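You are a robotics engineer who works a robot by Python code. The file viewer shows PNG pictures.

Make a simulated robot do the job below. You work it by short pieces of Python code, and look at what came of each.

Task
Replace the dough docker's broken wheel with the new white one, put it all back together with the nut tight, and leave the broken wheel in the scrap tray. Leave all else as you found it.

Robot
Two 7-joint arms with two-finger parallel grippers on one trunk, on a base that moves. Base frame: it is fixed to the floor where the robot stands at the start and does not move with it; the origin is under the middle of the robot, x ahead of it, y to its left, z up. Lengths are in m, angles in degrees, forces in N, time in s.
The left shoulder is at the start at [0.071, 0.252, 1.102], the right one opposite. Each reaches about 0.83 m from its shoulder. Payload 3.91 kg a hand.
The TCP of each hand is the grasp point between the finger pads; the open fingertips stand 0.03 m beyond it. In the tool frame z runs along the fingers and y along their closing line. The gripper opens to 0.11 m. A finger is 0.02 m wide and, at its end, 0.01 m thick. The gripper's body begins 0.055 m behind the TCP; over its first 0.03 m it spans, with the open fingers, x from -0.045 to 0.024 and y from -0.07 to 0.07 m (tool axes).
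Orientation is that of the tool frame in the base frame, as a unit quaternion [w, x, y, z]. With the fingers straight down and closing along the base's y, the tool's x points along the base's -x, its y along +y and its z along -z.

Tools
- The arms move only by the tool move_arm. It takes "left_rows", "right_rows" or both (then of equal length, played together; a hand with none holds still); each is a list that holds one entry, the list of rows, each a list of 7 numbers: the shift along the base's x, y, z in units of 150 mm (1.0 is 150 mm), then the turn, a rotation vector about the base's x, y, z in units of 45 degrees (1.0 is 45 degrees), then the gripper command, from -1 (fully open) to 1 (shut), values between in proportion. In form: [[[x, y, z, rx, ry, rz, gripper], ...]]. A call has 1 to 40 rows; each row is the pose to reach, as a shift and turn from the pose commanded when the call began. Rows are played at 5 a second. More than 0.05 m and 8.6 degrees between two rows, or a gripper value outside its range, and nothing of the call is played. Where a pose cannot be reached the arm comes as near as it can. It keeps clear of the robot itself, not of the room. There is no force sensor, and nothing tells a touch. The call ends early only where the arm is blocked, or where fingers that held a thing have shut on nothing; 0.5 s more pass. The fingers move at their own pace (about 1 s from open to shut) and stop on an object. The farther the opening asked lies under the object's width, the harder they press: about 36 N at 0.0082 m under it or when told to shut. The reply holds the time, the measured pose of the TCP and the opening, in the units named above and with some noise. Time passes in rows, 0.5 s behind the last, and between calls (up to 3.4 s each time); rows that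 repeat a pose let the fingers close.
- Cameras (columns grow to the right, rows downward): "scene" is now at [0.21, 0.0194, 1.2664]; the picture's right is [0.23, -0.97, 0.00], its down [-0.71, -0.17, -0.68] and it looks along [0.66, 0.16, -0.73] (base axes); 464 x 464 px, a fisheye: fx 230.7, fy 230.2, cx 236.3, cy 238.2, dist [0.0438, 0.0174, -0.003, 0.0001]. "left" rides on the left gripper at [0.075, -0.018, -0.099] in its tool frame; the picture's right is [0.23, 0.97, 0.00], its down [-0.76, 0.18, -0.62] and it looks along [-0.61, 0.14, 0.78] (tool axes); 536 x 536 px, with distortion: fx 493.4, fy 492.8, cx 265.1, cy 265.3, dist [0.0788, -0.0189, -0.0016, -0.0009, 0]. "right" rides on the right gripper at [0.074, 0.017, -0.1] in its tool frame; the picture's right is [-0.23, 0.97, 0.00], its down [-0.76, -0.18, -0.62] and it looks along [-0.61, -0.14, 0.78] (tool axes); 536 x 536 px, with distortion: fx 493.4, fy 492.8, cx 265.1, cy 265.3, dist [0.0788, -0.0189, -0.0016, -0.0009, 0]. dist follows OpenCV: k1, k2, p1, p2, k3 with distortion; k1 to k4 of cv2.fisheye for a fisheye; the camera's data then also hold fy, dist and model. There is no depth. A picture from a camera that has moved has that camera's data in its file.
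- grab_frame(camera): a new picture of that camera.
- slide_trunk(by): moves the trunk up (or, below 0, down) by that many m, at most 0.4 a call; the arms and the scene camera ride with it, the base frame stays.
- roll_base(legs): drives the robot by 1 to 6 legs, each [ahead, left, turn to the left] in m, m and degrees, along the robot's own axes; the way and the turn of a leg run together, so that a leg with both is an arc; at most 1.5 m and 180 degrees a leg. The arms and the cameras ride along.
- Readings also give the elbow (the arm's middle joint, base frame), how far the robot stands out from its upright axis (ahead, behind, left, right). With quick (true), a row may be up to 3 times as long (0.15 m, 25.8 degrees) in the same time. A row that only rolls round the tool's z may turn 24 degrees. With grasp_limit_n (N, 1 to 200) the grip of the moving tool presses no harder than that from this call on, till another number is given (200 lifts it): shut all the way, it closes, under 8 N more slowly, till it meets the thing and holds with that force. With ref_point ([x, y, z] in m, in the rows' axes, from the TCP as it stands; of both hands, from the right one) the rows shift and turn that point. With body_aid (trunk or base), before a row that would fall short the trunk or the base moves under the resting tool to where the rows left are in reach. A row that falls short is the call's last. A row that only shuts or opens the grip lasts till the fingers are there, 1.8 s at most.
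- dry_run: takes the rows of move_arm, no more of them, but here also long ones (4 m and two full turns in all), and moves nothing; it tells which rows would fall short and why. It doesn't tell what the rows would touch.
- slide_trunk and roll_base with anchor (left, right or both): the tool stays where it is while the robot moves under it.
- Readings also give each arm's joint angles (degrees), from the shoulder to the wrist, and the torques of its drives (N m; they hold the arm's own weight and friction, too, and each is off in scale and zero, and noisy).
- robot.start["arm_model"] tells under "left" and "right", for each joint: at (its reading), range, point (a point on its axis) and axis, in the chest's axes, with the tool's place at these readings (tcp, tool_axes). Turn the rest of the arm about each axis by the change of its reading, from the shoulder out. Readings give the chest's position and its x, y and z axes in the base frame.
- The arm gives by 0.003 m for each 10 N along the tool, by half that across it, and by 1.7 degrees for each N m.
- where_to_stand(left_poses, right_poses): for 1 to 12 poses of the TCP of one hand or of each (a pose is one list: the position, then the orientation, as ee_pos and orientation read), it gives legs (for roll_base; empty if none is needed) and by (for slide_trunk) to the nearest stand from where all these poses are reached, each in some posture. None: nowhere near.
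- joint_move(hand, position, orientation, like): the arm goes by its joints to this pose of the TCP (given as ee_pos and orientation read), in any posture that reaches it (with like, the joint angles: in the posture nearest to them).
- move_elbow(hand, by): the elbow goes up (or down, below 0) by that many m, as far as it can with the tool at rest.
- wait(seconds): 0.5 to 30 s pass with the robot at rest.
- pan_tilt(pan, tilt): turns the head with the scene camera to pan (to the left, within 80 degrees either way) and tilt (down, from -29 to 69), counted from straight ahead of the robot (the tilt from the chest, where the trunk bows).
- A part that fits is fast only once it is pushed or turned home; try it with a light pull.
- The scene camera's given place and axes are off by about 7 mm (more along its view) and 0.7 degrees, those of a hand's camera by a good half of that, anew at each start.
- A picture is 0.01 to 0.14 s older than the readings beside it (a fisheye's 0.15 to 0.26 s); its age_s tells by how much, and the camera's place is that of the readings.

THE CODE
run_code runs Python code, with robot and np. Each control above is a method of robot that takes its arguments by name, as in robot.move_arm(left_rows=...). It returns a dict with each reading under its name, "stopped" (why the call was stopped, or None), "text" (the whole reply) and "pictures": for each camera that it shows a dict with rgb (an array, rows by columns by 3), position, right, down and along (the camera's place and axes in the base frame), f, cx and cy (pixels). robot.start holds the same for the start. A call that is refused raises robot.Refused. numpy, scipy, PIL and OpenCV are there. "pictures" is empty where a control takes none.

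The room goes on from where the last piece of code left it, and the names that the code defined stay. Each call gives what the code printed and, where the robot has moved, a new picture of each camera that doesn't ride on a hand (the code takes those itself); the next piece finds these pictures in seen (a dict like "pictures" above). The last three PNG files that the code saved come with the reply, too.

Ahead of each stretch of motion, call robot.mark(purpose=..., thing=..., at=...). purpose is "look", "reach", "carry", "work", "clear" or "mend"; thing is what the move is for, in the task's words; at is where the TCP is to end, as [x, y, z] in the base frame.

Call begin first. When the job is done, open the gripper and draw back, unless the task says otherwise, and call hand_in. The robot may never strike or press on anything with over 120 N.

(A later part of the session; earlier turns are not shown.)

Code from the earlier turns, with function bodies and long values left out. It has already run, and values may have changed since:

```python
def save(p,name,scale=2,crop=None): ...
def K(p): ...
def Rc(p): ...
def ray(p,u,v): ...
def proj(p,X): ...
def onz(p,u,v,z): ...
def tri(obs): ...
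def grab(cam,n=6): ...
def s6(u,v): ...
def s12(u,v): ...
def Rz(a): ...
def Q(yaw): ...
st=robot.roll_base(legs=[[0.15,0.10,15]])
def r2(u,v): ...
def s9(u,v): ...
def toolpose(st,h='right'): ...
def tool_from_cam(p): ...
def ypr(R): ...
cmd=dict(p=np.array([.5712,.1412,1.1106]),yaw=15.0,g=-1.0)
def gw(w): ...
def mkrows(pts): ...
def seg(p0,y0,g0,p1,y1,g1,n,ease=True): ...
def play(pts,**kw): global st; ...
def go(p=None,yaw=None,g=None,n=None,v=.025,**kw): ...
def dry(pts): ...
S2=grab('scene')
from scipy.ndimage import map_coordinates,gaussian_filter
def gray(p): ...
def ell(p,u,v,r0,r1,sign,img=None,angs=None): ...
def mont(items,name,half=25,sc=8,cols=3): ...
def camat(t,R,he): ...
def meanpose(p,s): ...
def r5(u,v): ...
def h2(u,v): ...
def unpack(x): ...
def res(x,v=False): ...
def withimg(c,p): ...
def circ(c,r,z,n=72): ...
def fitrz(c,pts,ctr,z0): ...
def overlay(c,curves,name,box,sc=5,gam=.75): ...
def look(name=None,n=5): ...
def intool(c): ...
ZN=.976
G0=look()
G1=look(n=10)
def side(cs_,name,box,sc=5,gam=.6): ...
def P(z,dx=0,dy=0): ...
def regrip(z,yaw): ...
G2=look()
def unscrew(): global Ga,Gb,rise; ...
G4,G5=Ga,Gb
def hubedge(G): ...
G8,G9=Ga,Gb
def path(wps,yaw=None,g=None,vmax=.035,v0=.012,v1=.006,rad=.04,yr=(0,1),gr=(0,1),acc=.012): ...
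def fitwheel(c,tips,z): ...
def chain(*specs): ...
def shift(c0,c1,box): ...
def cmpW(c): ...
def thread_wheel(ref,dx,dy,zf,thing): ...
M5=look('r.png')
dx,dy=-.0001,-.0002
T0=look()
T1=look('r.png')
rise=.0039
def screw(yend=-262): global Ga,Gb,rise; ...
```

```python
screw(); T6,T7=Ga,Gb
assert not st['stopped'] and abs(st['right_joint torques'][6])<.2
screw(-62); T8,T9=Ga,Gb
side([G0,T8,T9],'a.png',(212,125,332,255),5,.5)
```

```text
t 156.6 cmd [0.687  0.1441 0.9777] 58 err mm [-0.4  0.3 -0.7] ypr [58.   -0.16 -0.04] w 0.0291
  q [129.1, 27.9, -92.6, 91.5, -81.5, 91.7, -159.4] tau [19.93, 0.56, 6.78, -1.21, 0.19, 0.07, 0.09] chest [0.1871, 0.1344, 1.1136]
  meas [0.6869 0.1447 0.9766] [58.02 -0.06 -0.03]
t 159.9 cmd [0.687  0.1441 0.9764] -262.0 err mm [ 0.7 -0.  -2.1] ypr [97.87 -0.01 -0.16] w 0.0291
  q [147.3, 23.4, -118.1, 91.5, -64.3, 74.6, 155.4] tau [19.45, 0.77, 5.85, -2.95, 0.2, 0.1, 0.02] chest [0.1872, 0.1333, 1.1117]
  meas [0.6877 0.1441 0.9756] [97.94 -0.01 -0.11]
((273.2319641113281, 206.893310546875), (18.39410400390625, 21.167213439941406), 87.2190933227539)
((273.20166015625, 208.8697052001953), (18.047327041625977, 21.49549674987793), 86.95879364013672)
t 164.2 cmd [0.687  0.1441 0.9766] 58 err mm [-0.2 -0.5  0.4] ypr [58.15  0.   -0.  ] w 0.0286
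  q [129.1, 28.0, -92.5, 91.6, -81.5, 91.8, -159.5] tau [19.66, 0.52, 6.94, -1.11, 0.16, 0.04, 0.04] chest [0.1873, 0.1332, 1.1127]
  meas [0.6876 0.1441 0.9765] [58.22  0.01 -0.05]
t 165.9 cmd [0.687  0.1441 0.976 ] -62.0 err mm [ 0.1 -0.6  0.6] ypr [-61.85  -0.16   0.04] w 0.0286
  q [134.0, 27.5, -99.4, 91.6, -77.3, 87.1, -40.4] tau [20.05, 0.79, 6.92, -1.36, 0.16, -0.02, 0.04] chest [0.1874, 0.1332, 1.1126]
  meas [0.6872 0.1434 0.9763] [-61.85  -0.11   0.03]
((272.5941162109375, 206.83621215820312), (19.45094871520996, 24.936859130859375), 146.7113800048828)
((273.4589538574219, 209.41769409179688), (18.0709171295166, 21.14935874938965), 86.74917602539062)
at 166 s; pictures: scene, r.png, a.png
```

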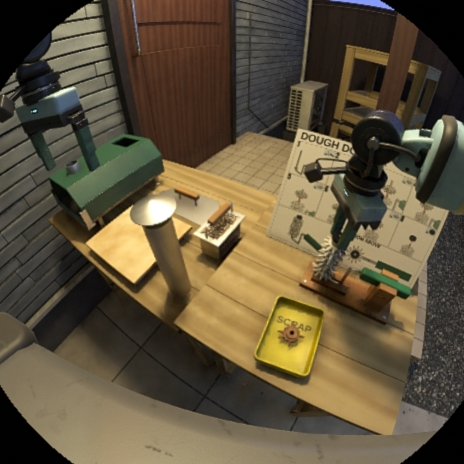

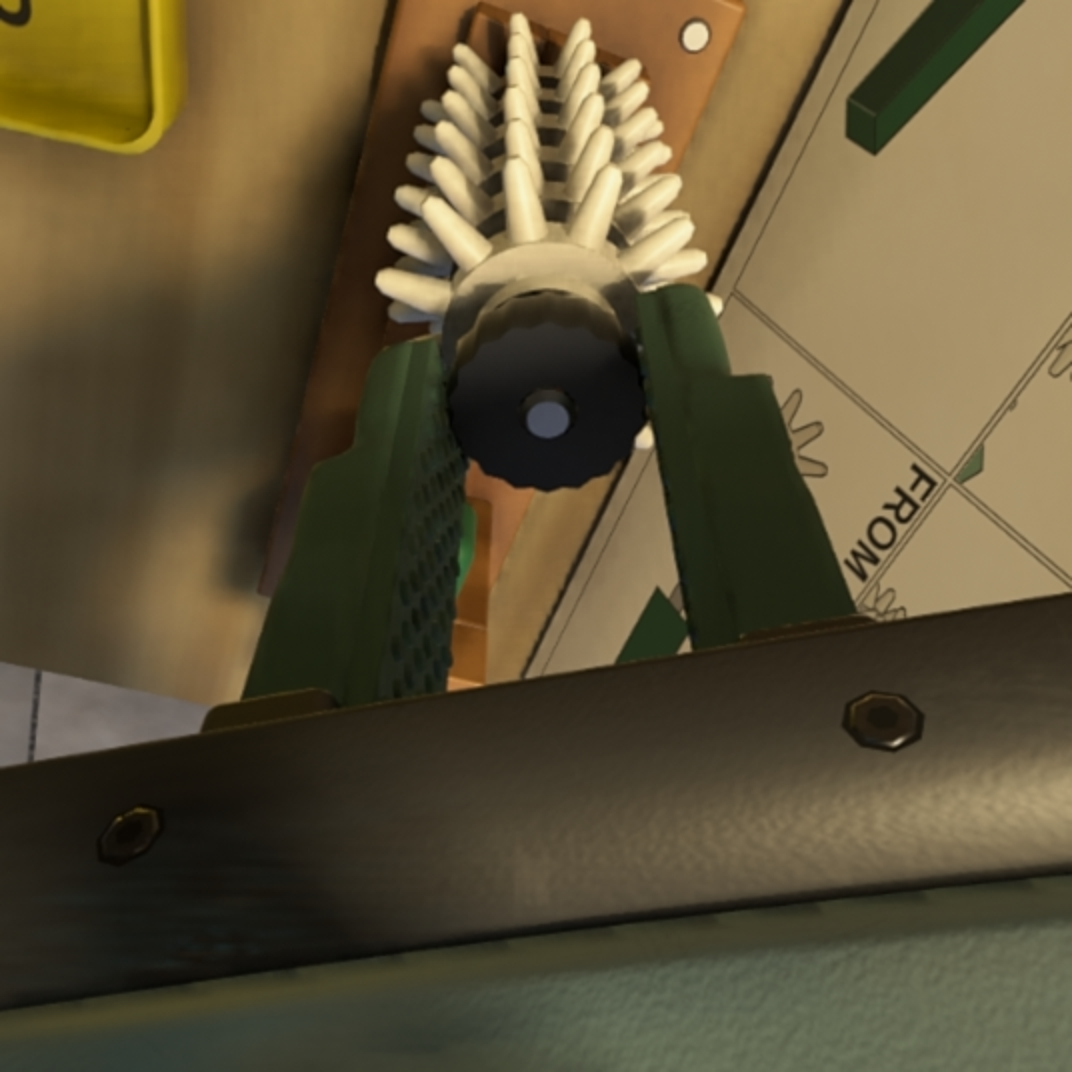

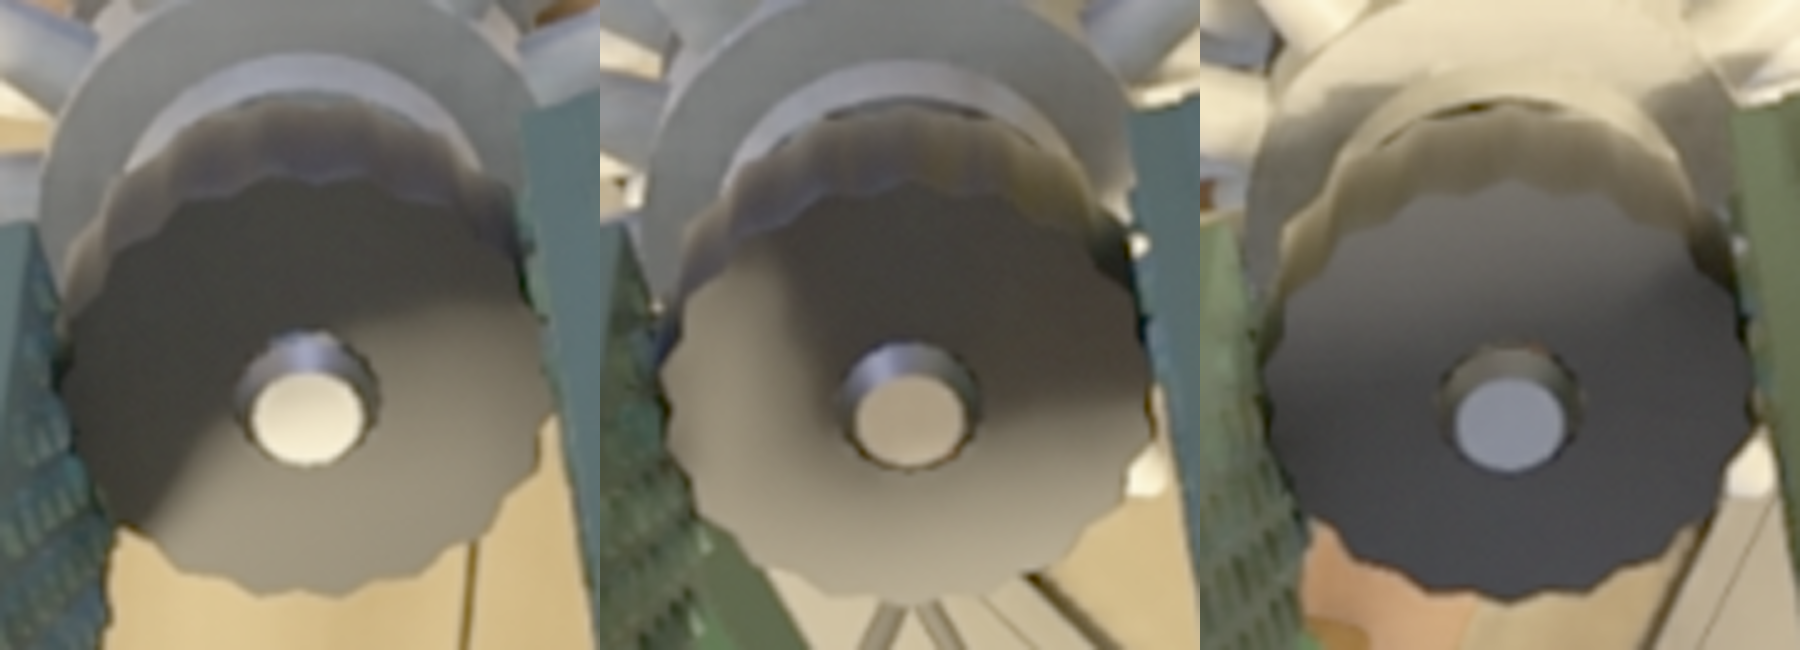

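```python
robot.mark(purpose='work',thing='the nut',at=list(P(.9758)))
TT=[]
for i in range(6):
    go(P(.9758),cmd['yaw']-24,n=3); TT.append(look('r.png'))
    if st['stopped'] or abs(st['right_joint torques'][6])>.18: break
side([T9]+TT[-2:],'a.png',(212,125,332,255),5,.5)
```

```text
t 166.8 cmd [0.687  0.1441 0.9758] -86.0 err mm [ 0.1 -0.6  0.7] ypr [-85.79  -0.16   0.01] w 0.0286
  q [134.6, 27.4, -100.2, 91.6, -76.8, 86.5, -16.5] tau [20.0, 0.68, 6.79, -1.67, 0.23, -0.07, 0.14] chest [0.1873, 0.1332, 1.1126]
  meas [0.6881 0.1436 0.9764] [-85.78  -0.11   0.04]
t 167.8 cmd [0.687  0.1441 0.9758] -110.0 err mm [ 0.3 -0.5  0.7] ypr [-109.06   -0.07   -0.09] w 0.0289
  q [136.8, 27.1, -102.8, 91.6, -74.9, 84.9, 6.3] tau [19.81, 0.84, 6.84, -2.33, 0.29, -0.03, 0.47] chest [0.188, 0.1333, 1.1115]
  meas [0.6873 0.144  0.976 ] [-109.08   -0.07   -0.02]
at 168 s; pictures: scene, r.png, a.png
```

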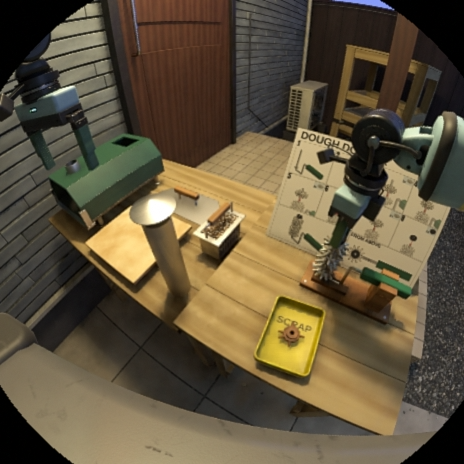

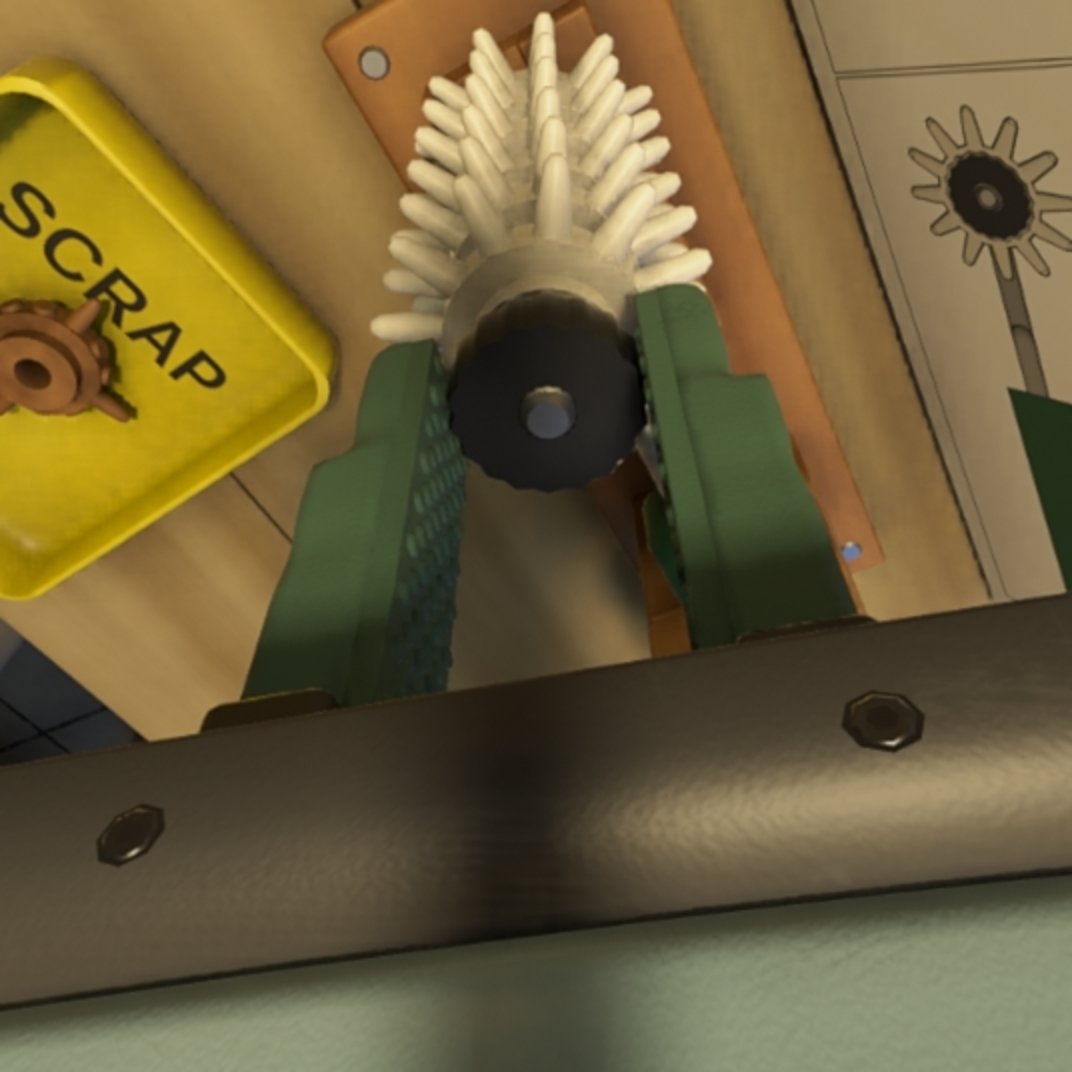

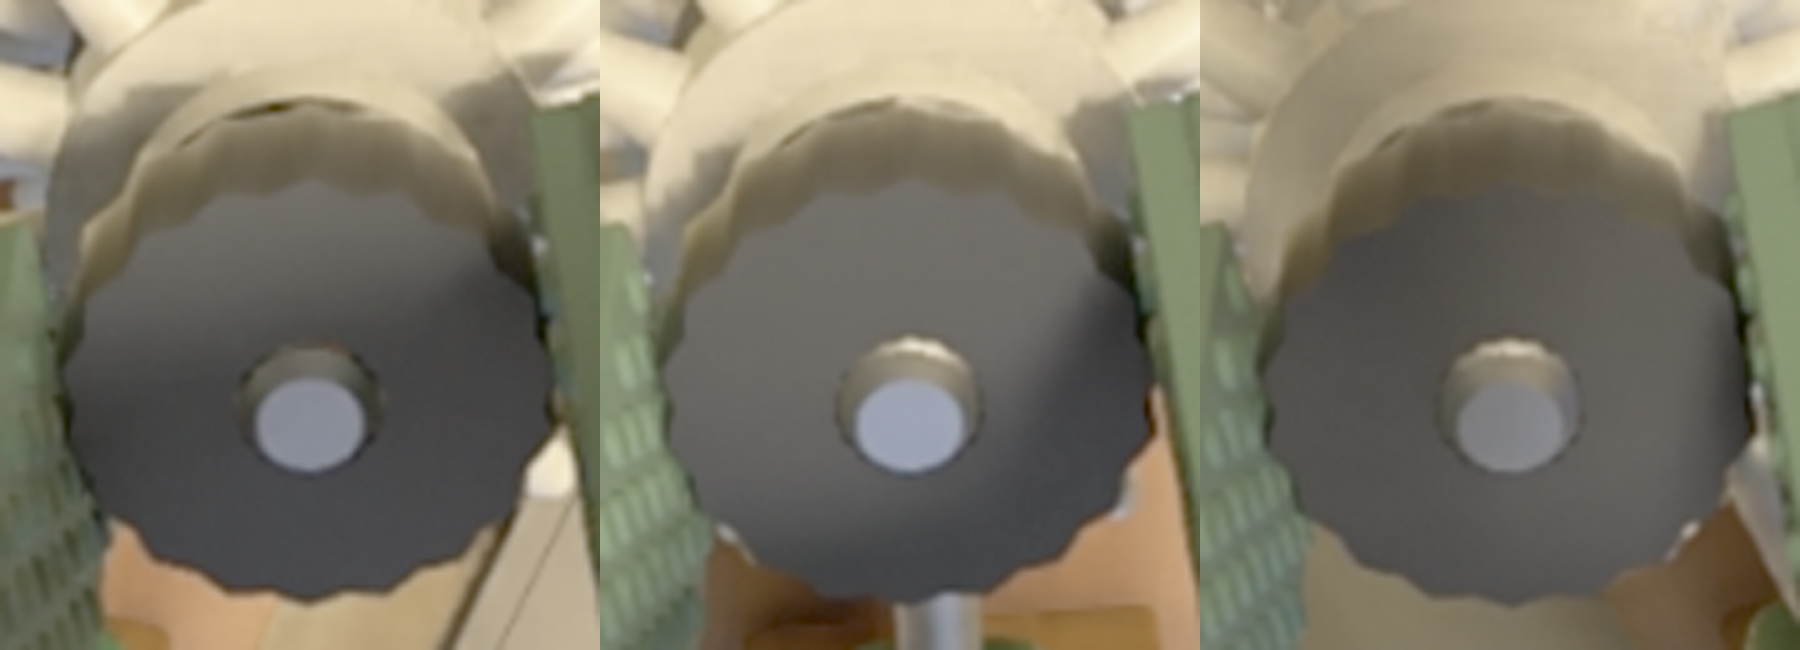

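```python
def knurl(c,zt=.018):
    T_=intool(c); ctr=onz(T_,273.5,205.3,zt); g=gray(c); an=np.radians(np.arange(135,250,.5)); rr=np.arange(.0125,.0165,.00003); out=[]
    for a in an:
        uv=proj(T_,np.c_[ctr[0]+rr*np.cos(a),ctr[1]+rr*np.sin(a),np.full(len(rr),zt)]); out.append(rr[np.argmax(np.gradient(map_coordinates(g,[uv[:,1],uv[:,0]],order=3)))])
    out=np.array(out); out-=np.polyval(np.polyfit(an,out,3),an); z=(out*np.exp(18j*an)).mean(); return round(np.degrees(np.angle(z))/18,1),round(abs(z)*2e3,2)
go(P(.9758),cmd['yaw']-8,n=2); TT.append(look('r.png'))
print([knurl(c) for c in [T8,T9]+TT])
side(TT[-3:],'a.png',(212,125,332,255),5,.5)
```

```text
t 168.7 cmd [0.687  0.1441 0.9758] -118.0 err mm [ 0.8 -0.9  0.1] ypr [-117.74   -0.1     0.06] w 0.0286
  q [137.1, 27.1, -103.2, 91.8, -74.7, 84.5, 14.9] tau [19.06, 0.67, 6.94, -2.26, 0.3, 0.16, 0.19] chest [0.188, 0.1333, 1.1115]
  meas [0.6878 0.143  0.9755] [-117.73   -0.14    0.07]
[(np.float64(-8.4), np.float64(0.2)), (np.float64(-8.9), np.float64(0.34)), (np.float64(9.9), np.float64(0.4)), (np.float64(-8.1), np.float64(0.38)), (np.float64(3.7), np.float64(0.33))]
at 169 s; pictures: scene, r.png, a.png
```

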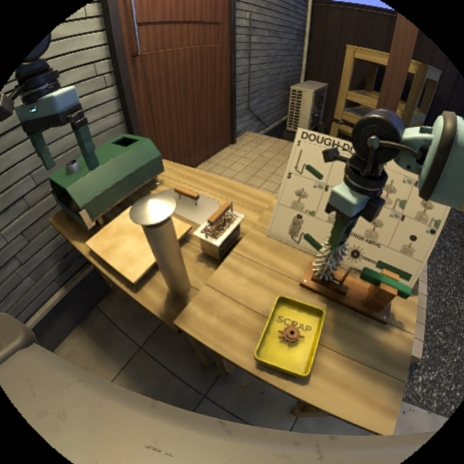

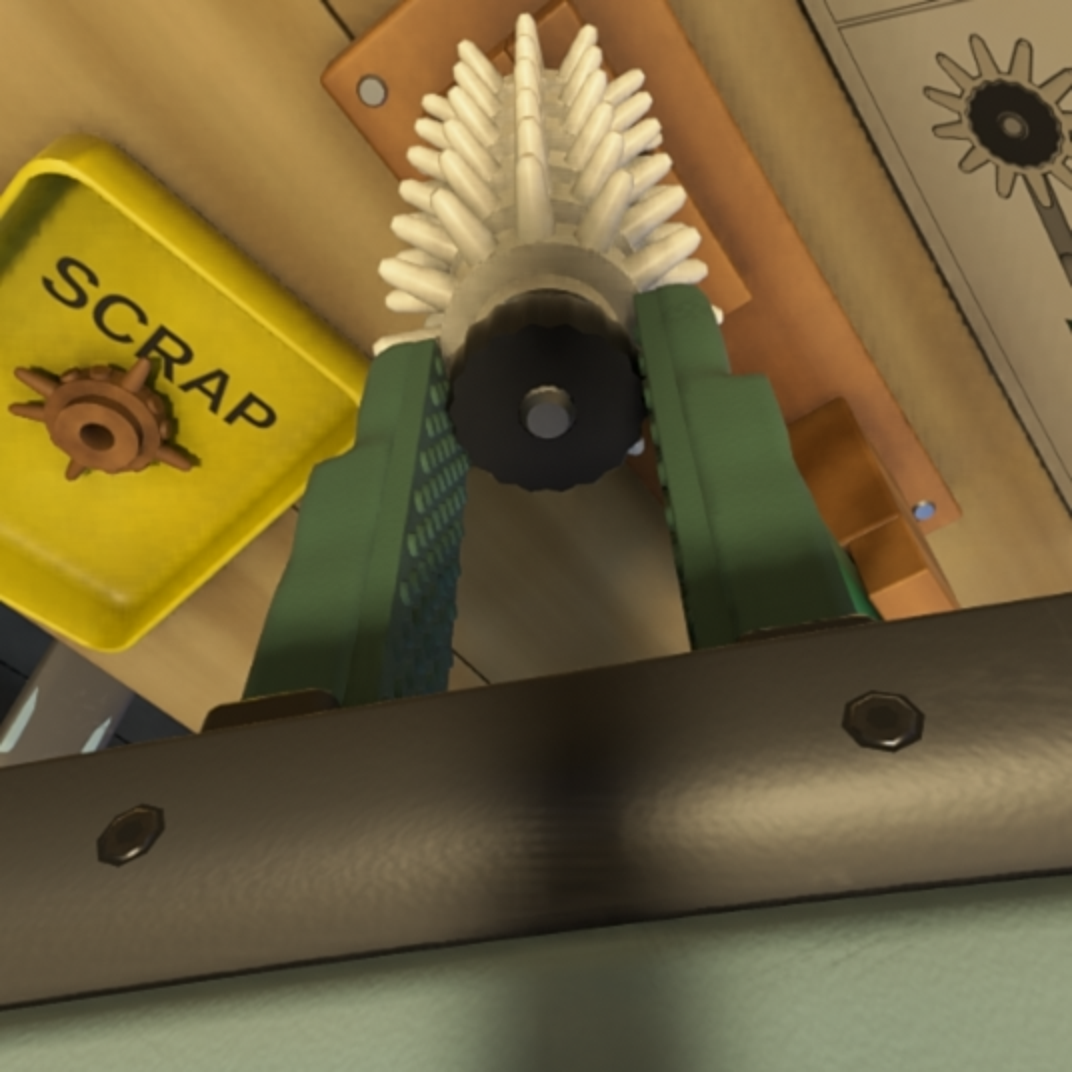

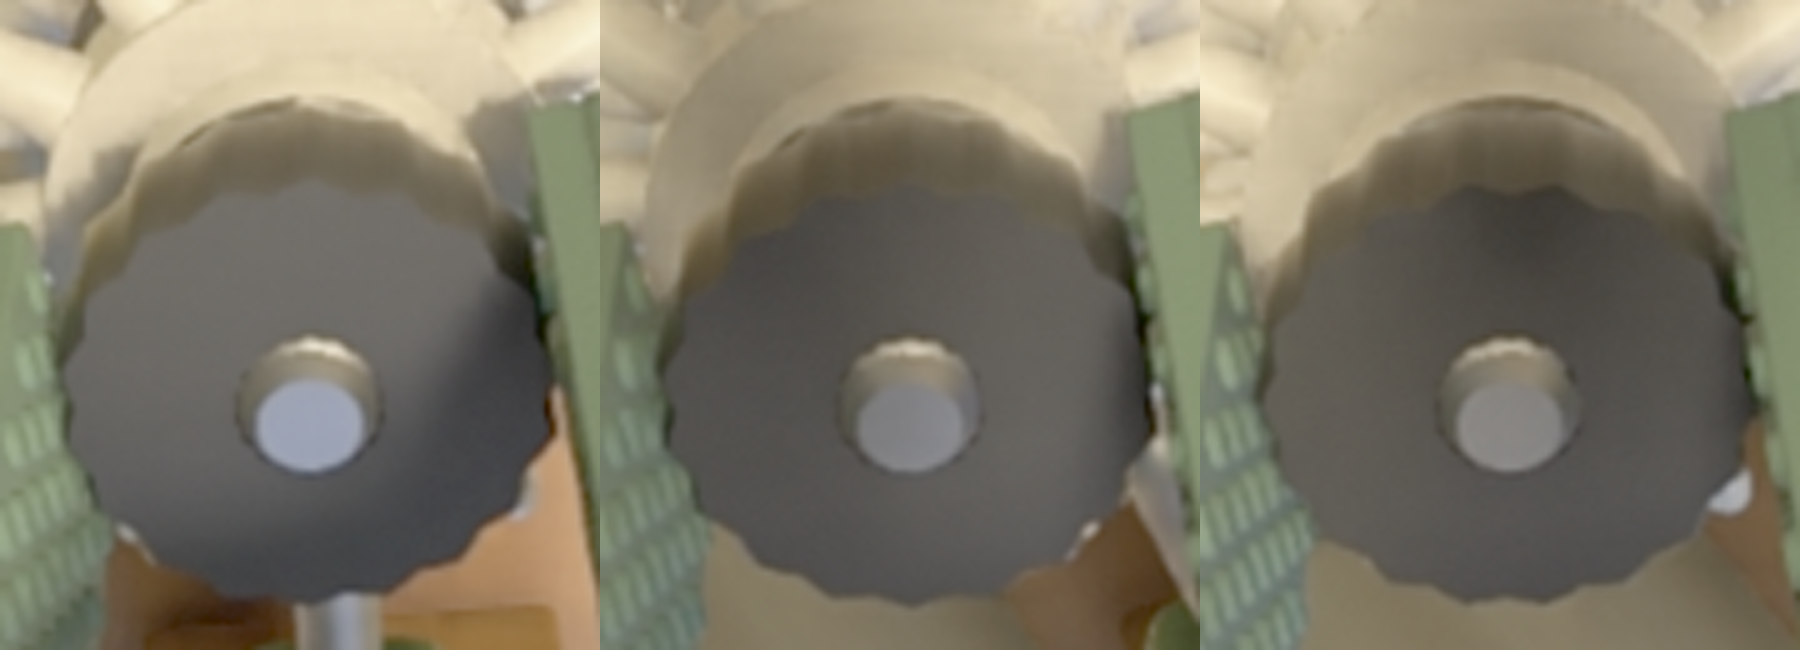

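```python
def nutc(c,zt=.018):
    T_=intool(c); ax=onz(T_,*ell(c,273.3,209,7,12,-1,img=c['rgb'][:,:,2])[0][0],zt); ctr=ax+[.0012,0,0]; g=gray(c); an=np.radians(np.arange(153,233,.5)); rr=np.arange(.0125,.0165,.00002); out=[]
    for a in an:
        uv=proj(T_,np.c_[ctr[0]+rr*np.cos(a),ctr[1]+rr*np.sin(a),np.full(len(rr),zt)]); out.append(rr[np.argmax(np.gradient(map_coordinates(g,[uv[:,1],uv[:,0]],order=3)))])
    return round(np.mean(out)*1e3,3)
print('knurl start',knurl(G0),knurl(G1))
for n,c in [('start',G0),('1.1 up',G1),('1.1 up',G2),('2.2 up',G4),('T7',T7),('T9',T9),('TT0',TT[0]),('TT1',TT[1]),('now',TT[2])]: print(n,nutc(c))
```

```text
knurl start (np.float64(7.8), np.float64(0.29)) (np.float64(-9.8), np.float64(0.22))
start 13.874
1.1 up 14.277
1.1 up 14.45
2.2 up 15.084
T7 14.242
T9 13.828
TT0 14.249
TT1 13.935
now 13.783
at 169 s; pictures: none, as the robot has not moved
```

```python
END=[.60,.10,1.09]
robot.mark(purpose='clear',thing='the nut',at=END)
first=[(cmd['p'].copy(),cmd['yaw'],gw(.05))]; cmd['g']=gw(.05)
play(first+path([P(1.06),END],g=-1,rad=.04,vmax=.03,gr=(.1,.9)))
E=look('r.png'); SE=grab('scene',10)
side([S2,SE],'a.png',(120,110,464,440),2.6,1)
save(SE,'s.png',9,(270,215,400,330))
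```

```text
t 171.7 cmd [0.6  0.1  1.09] -118.0 err mm [-1.1 -0.5  0.4] ypr [-117.99    0.1    -0.06] w 0.1096
  q [150.7, 35.4, -96.6, 107.3, -62.4, 93.7, 24.4] tau [15.91, 0.23, 6.26, -3.16, 0.19, 0.05, 0.01] chest [0.1878, 0.1332, 1.1118]
  meas [0.6    0.1003 1.0903] [-117.95    0.11   -0.06]
at 172 s; pictures: scene, r.png, a.png, s.png
```

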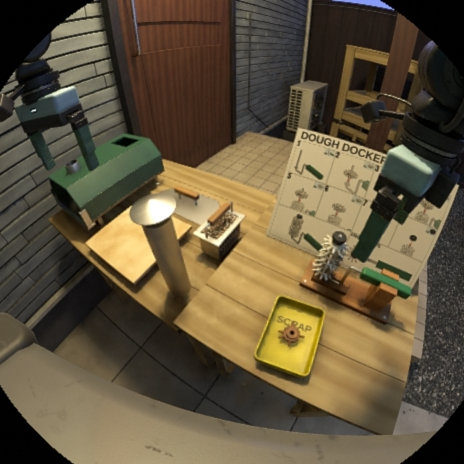

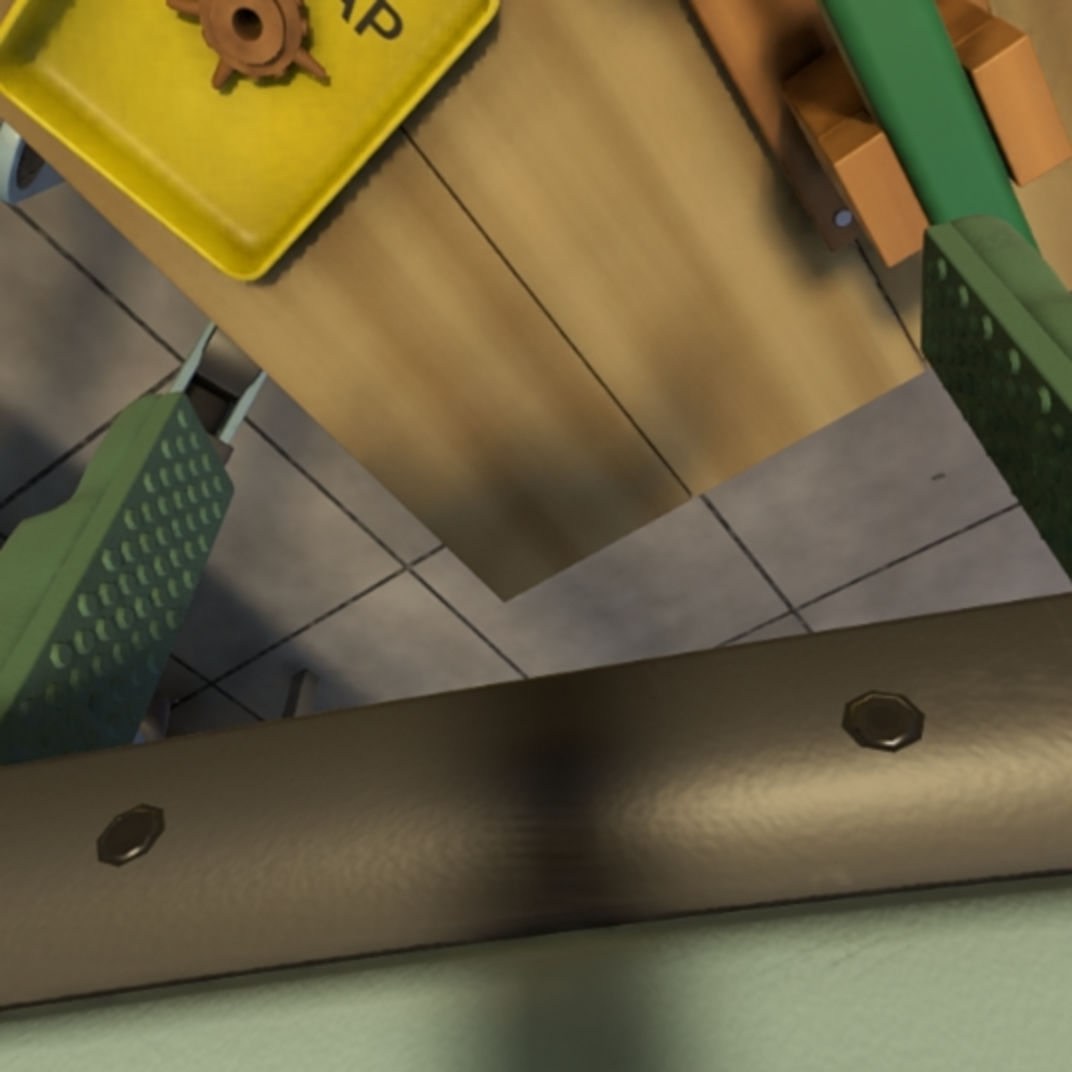

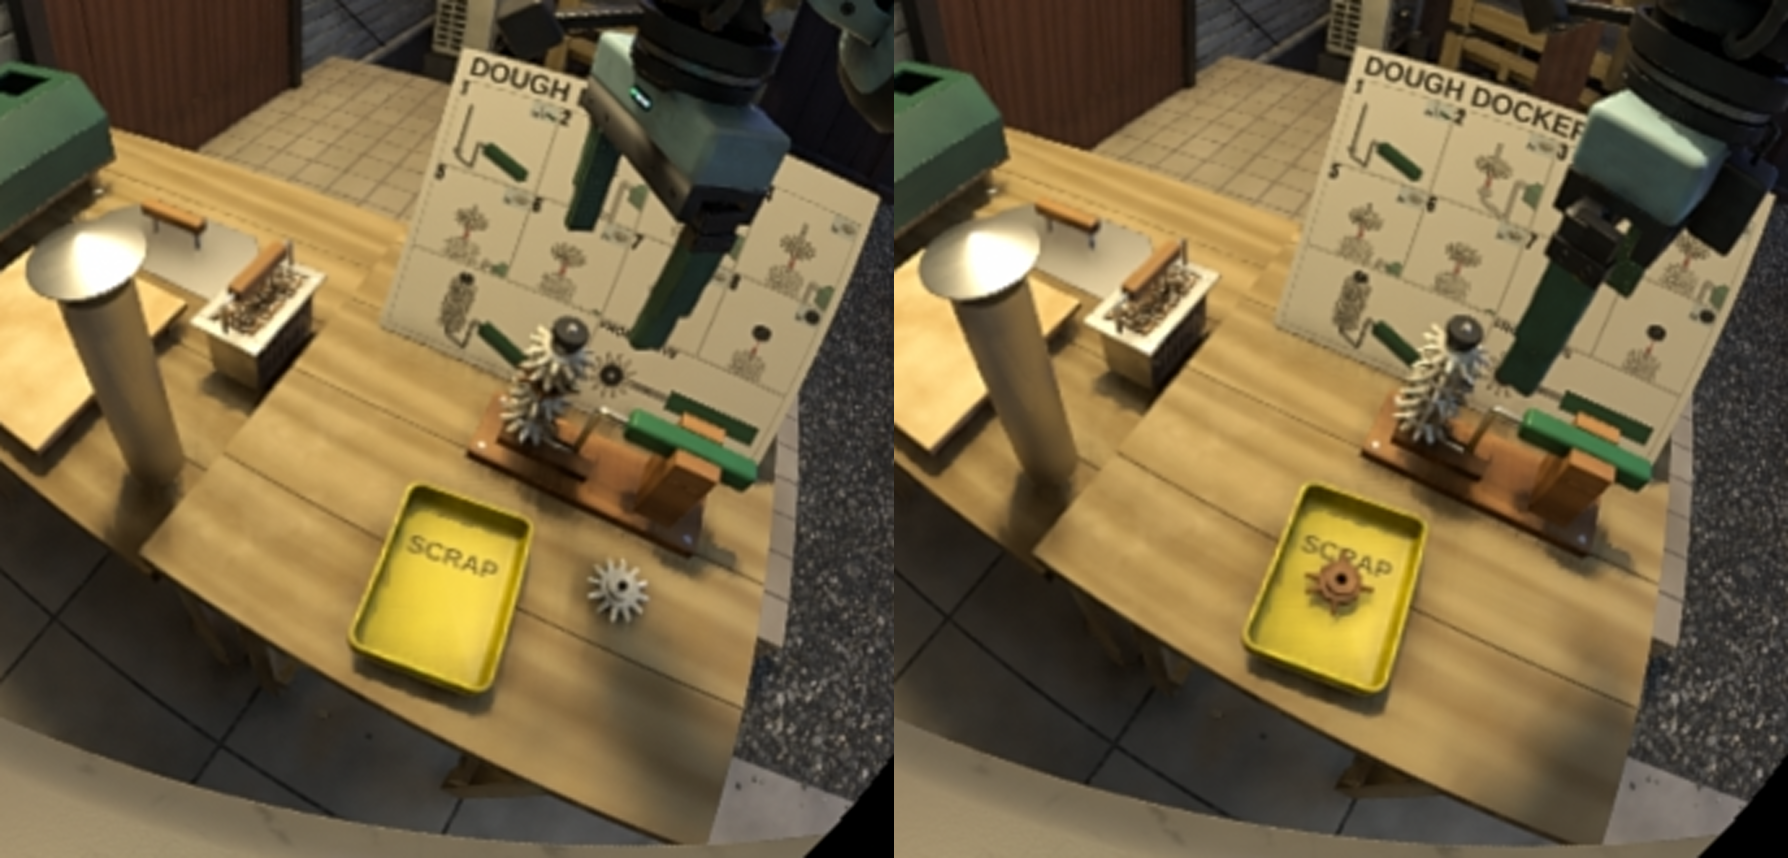

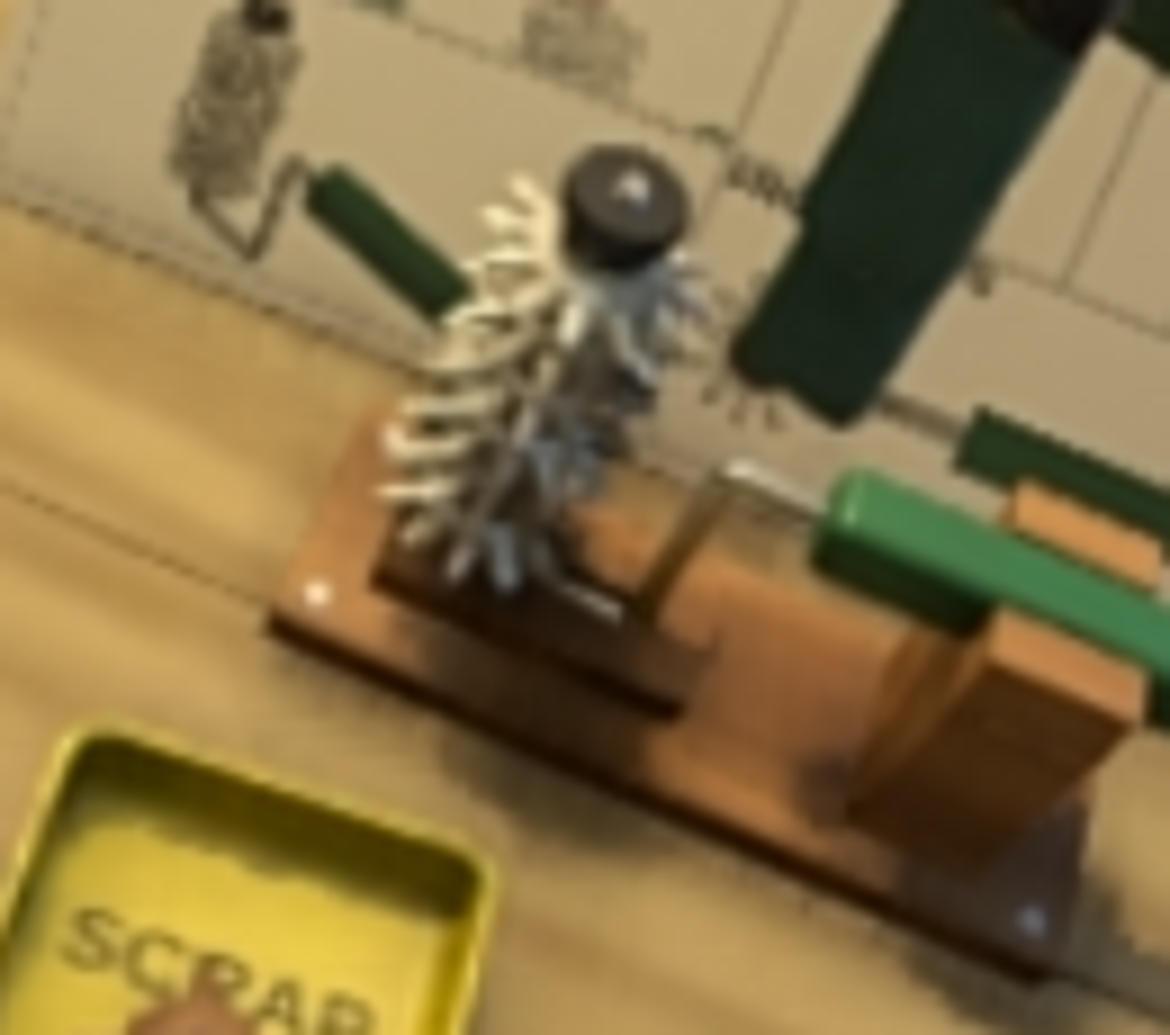

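Request:
hand_in()

```text
Handed in.
```

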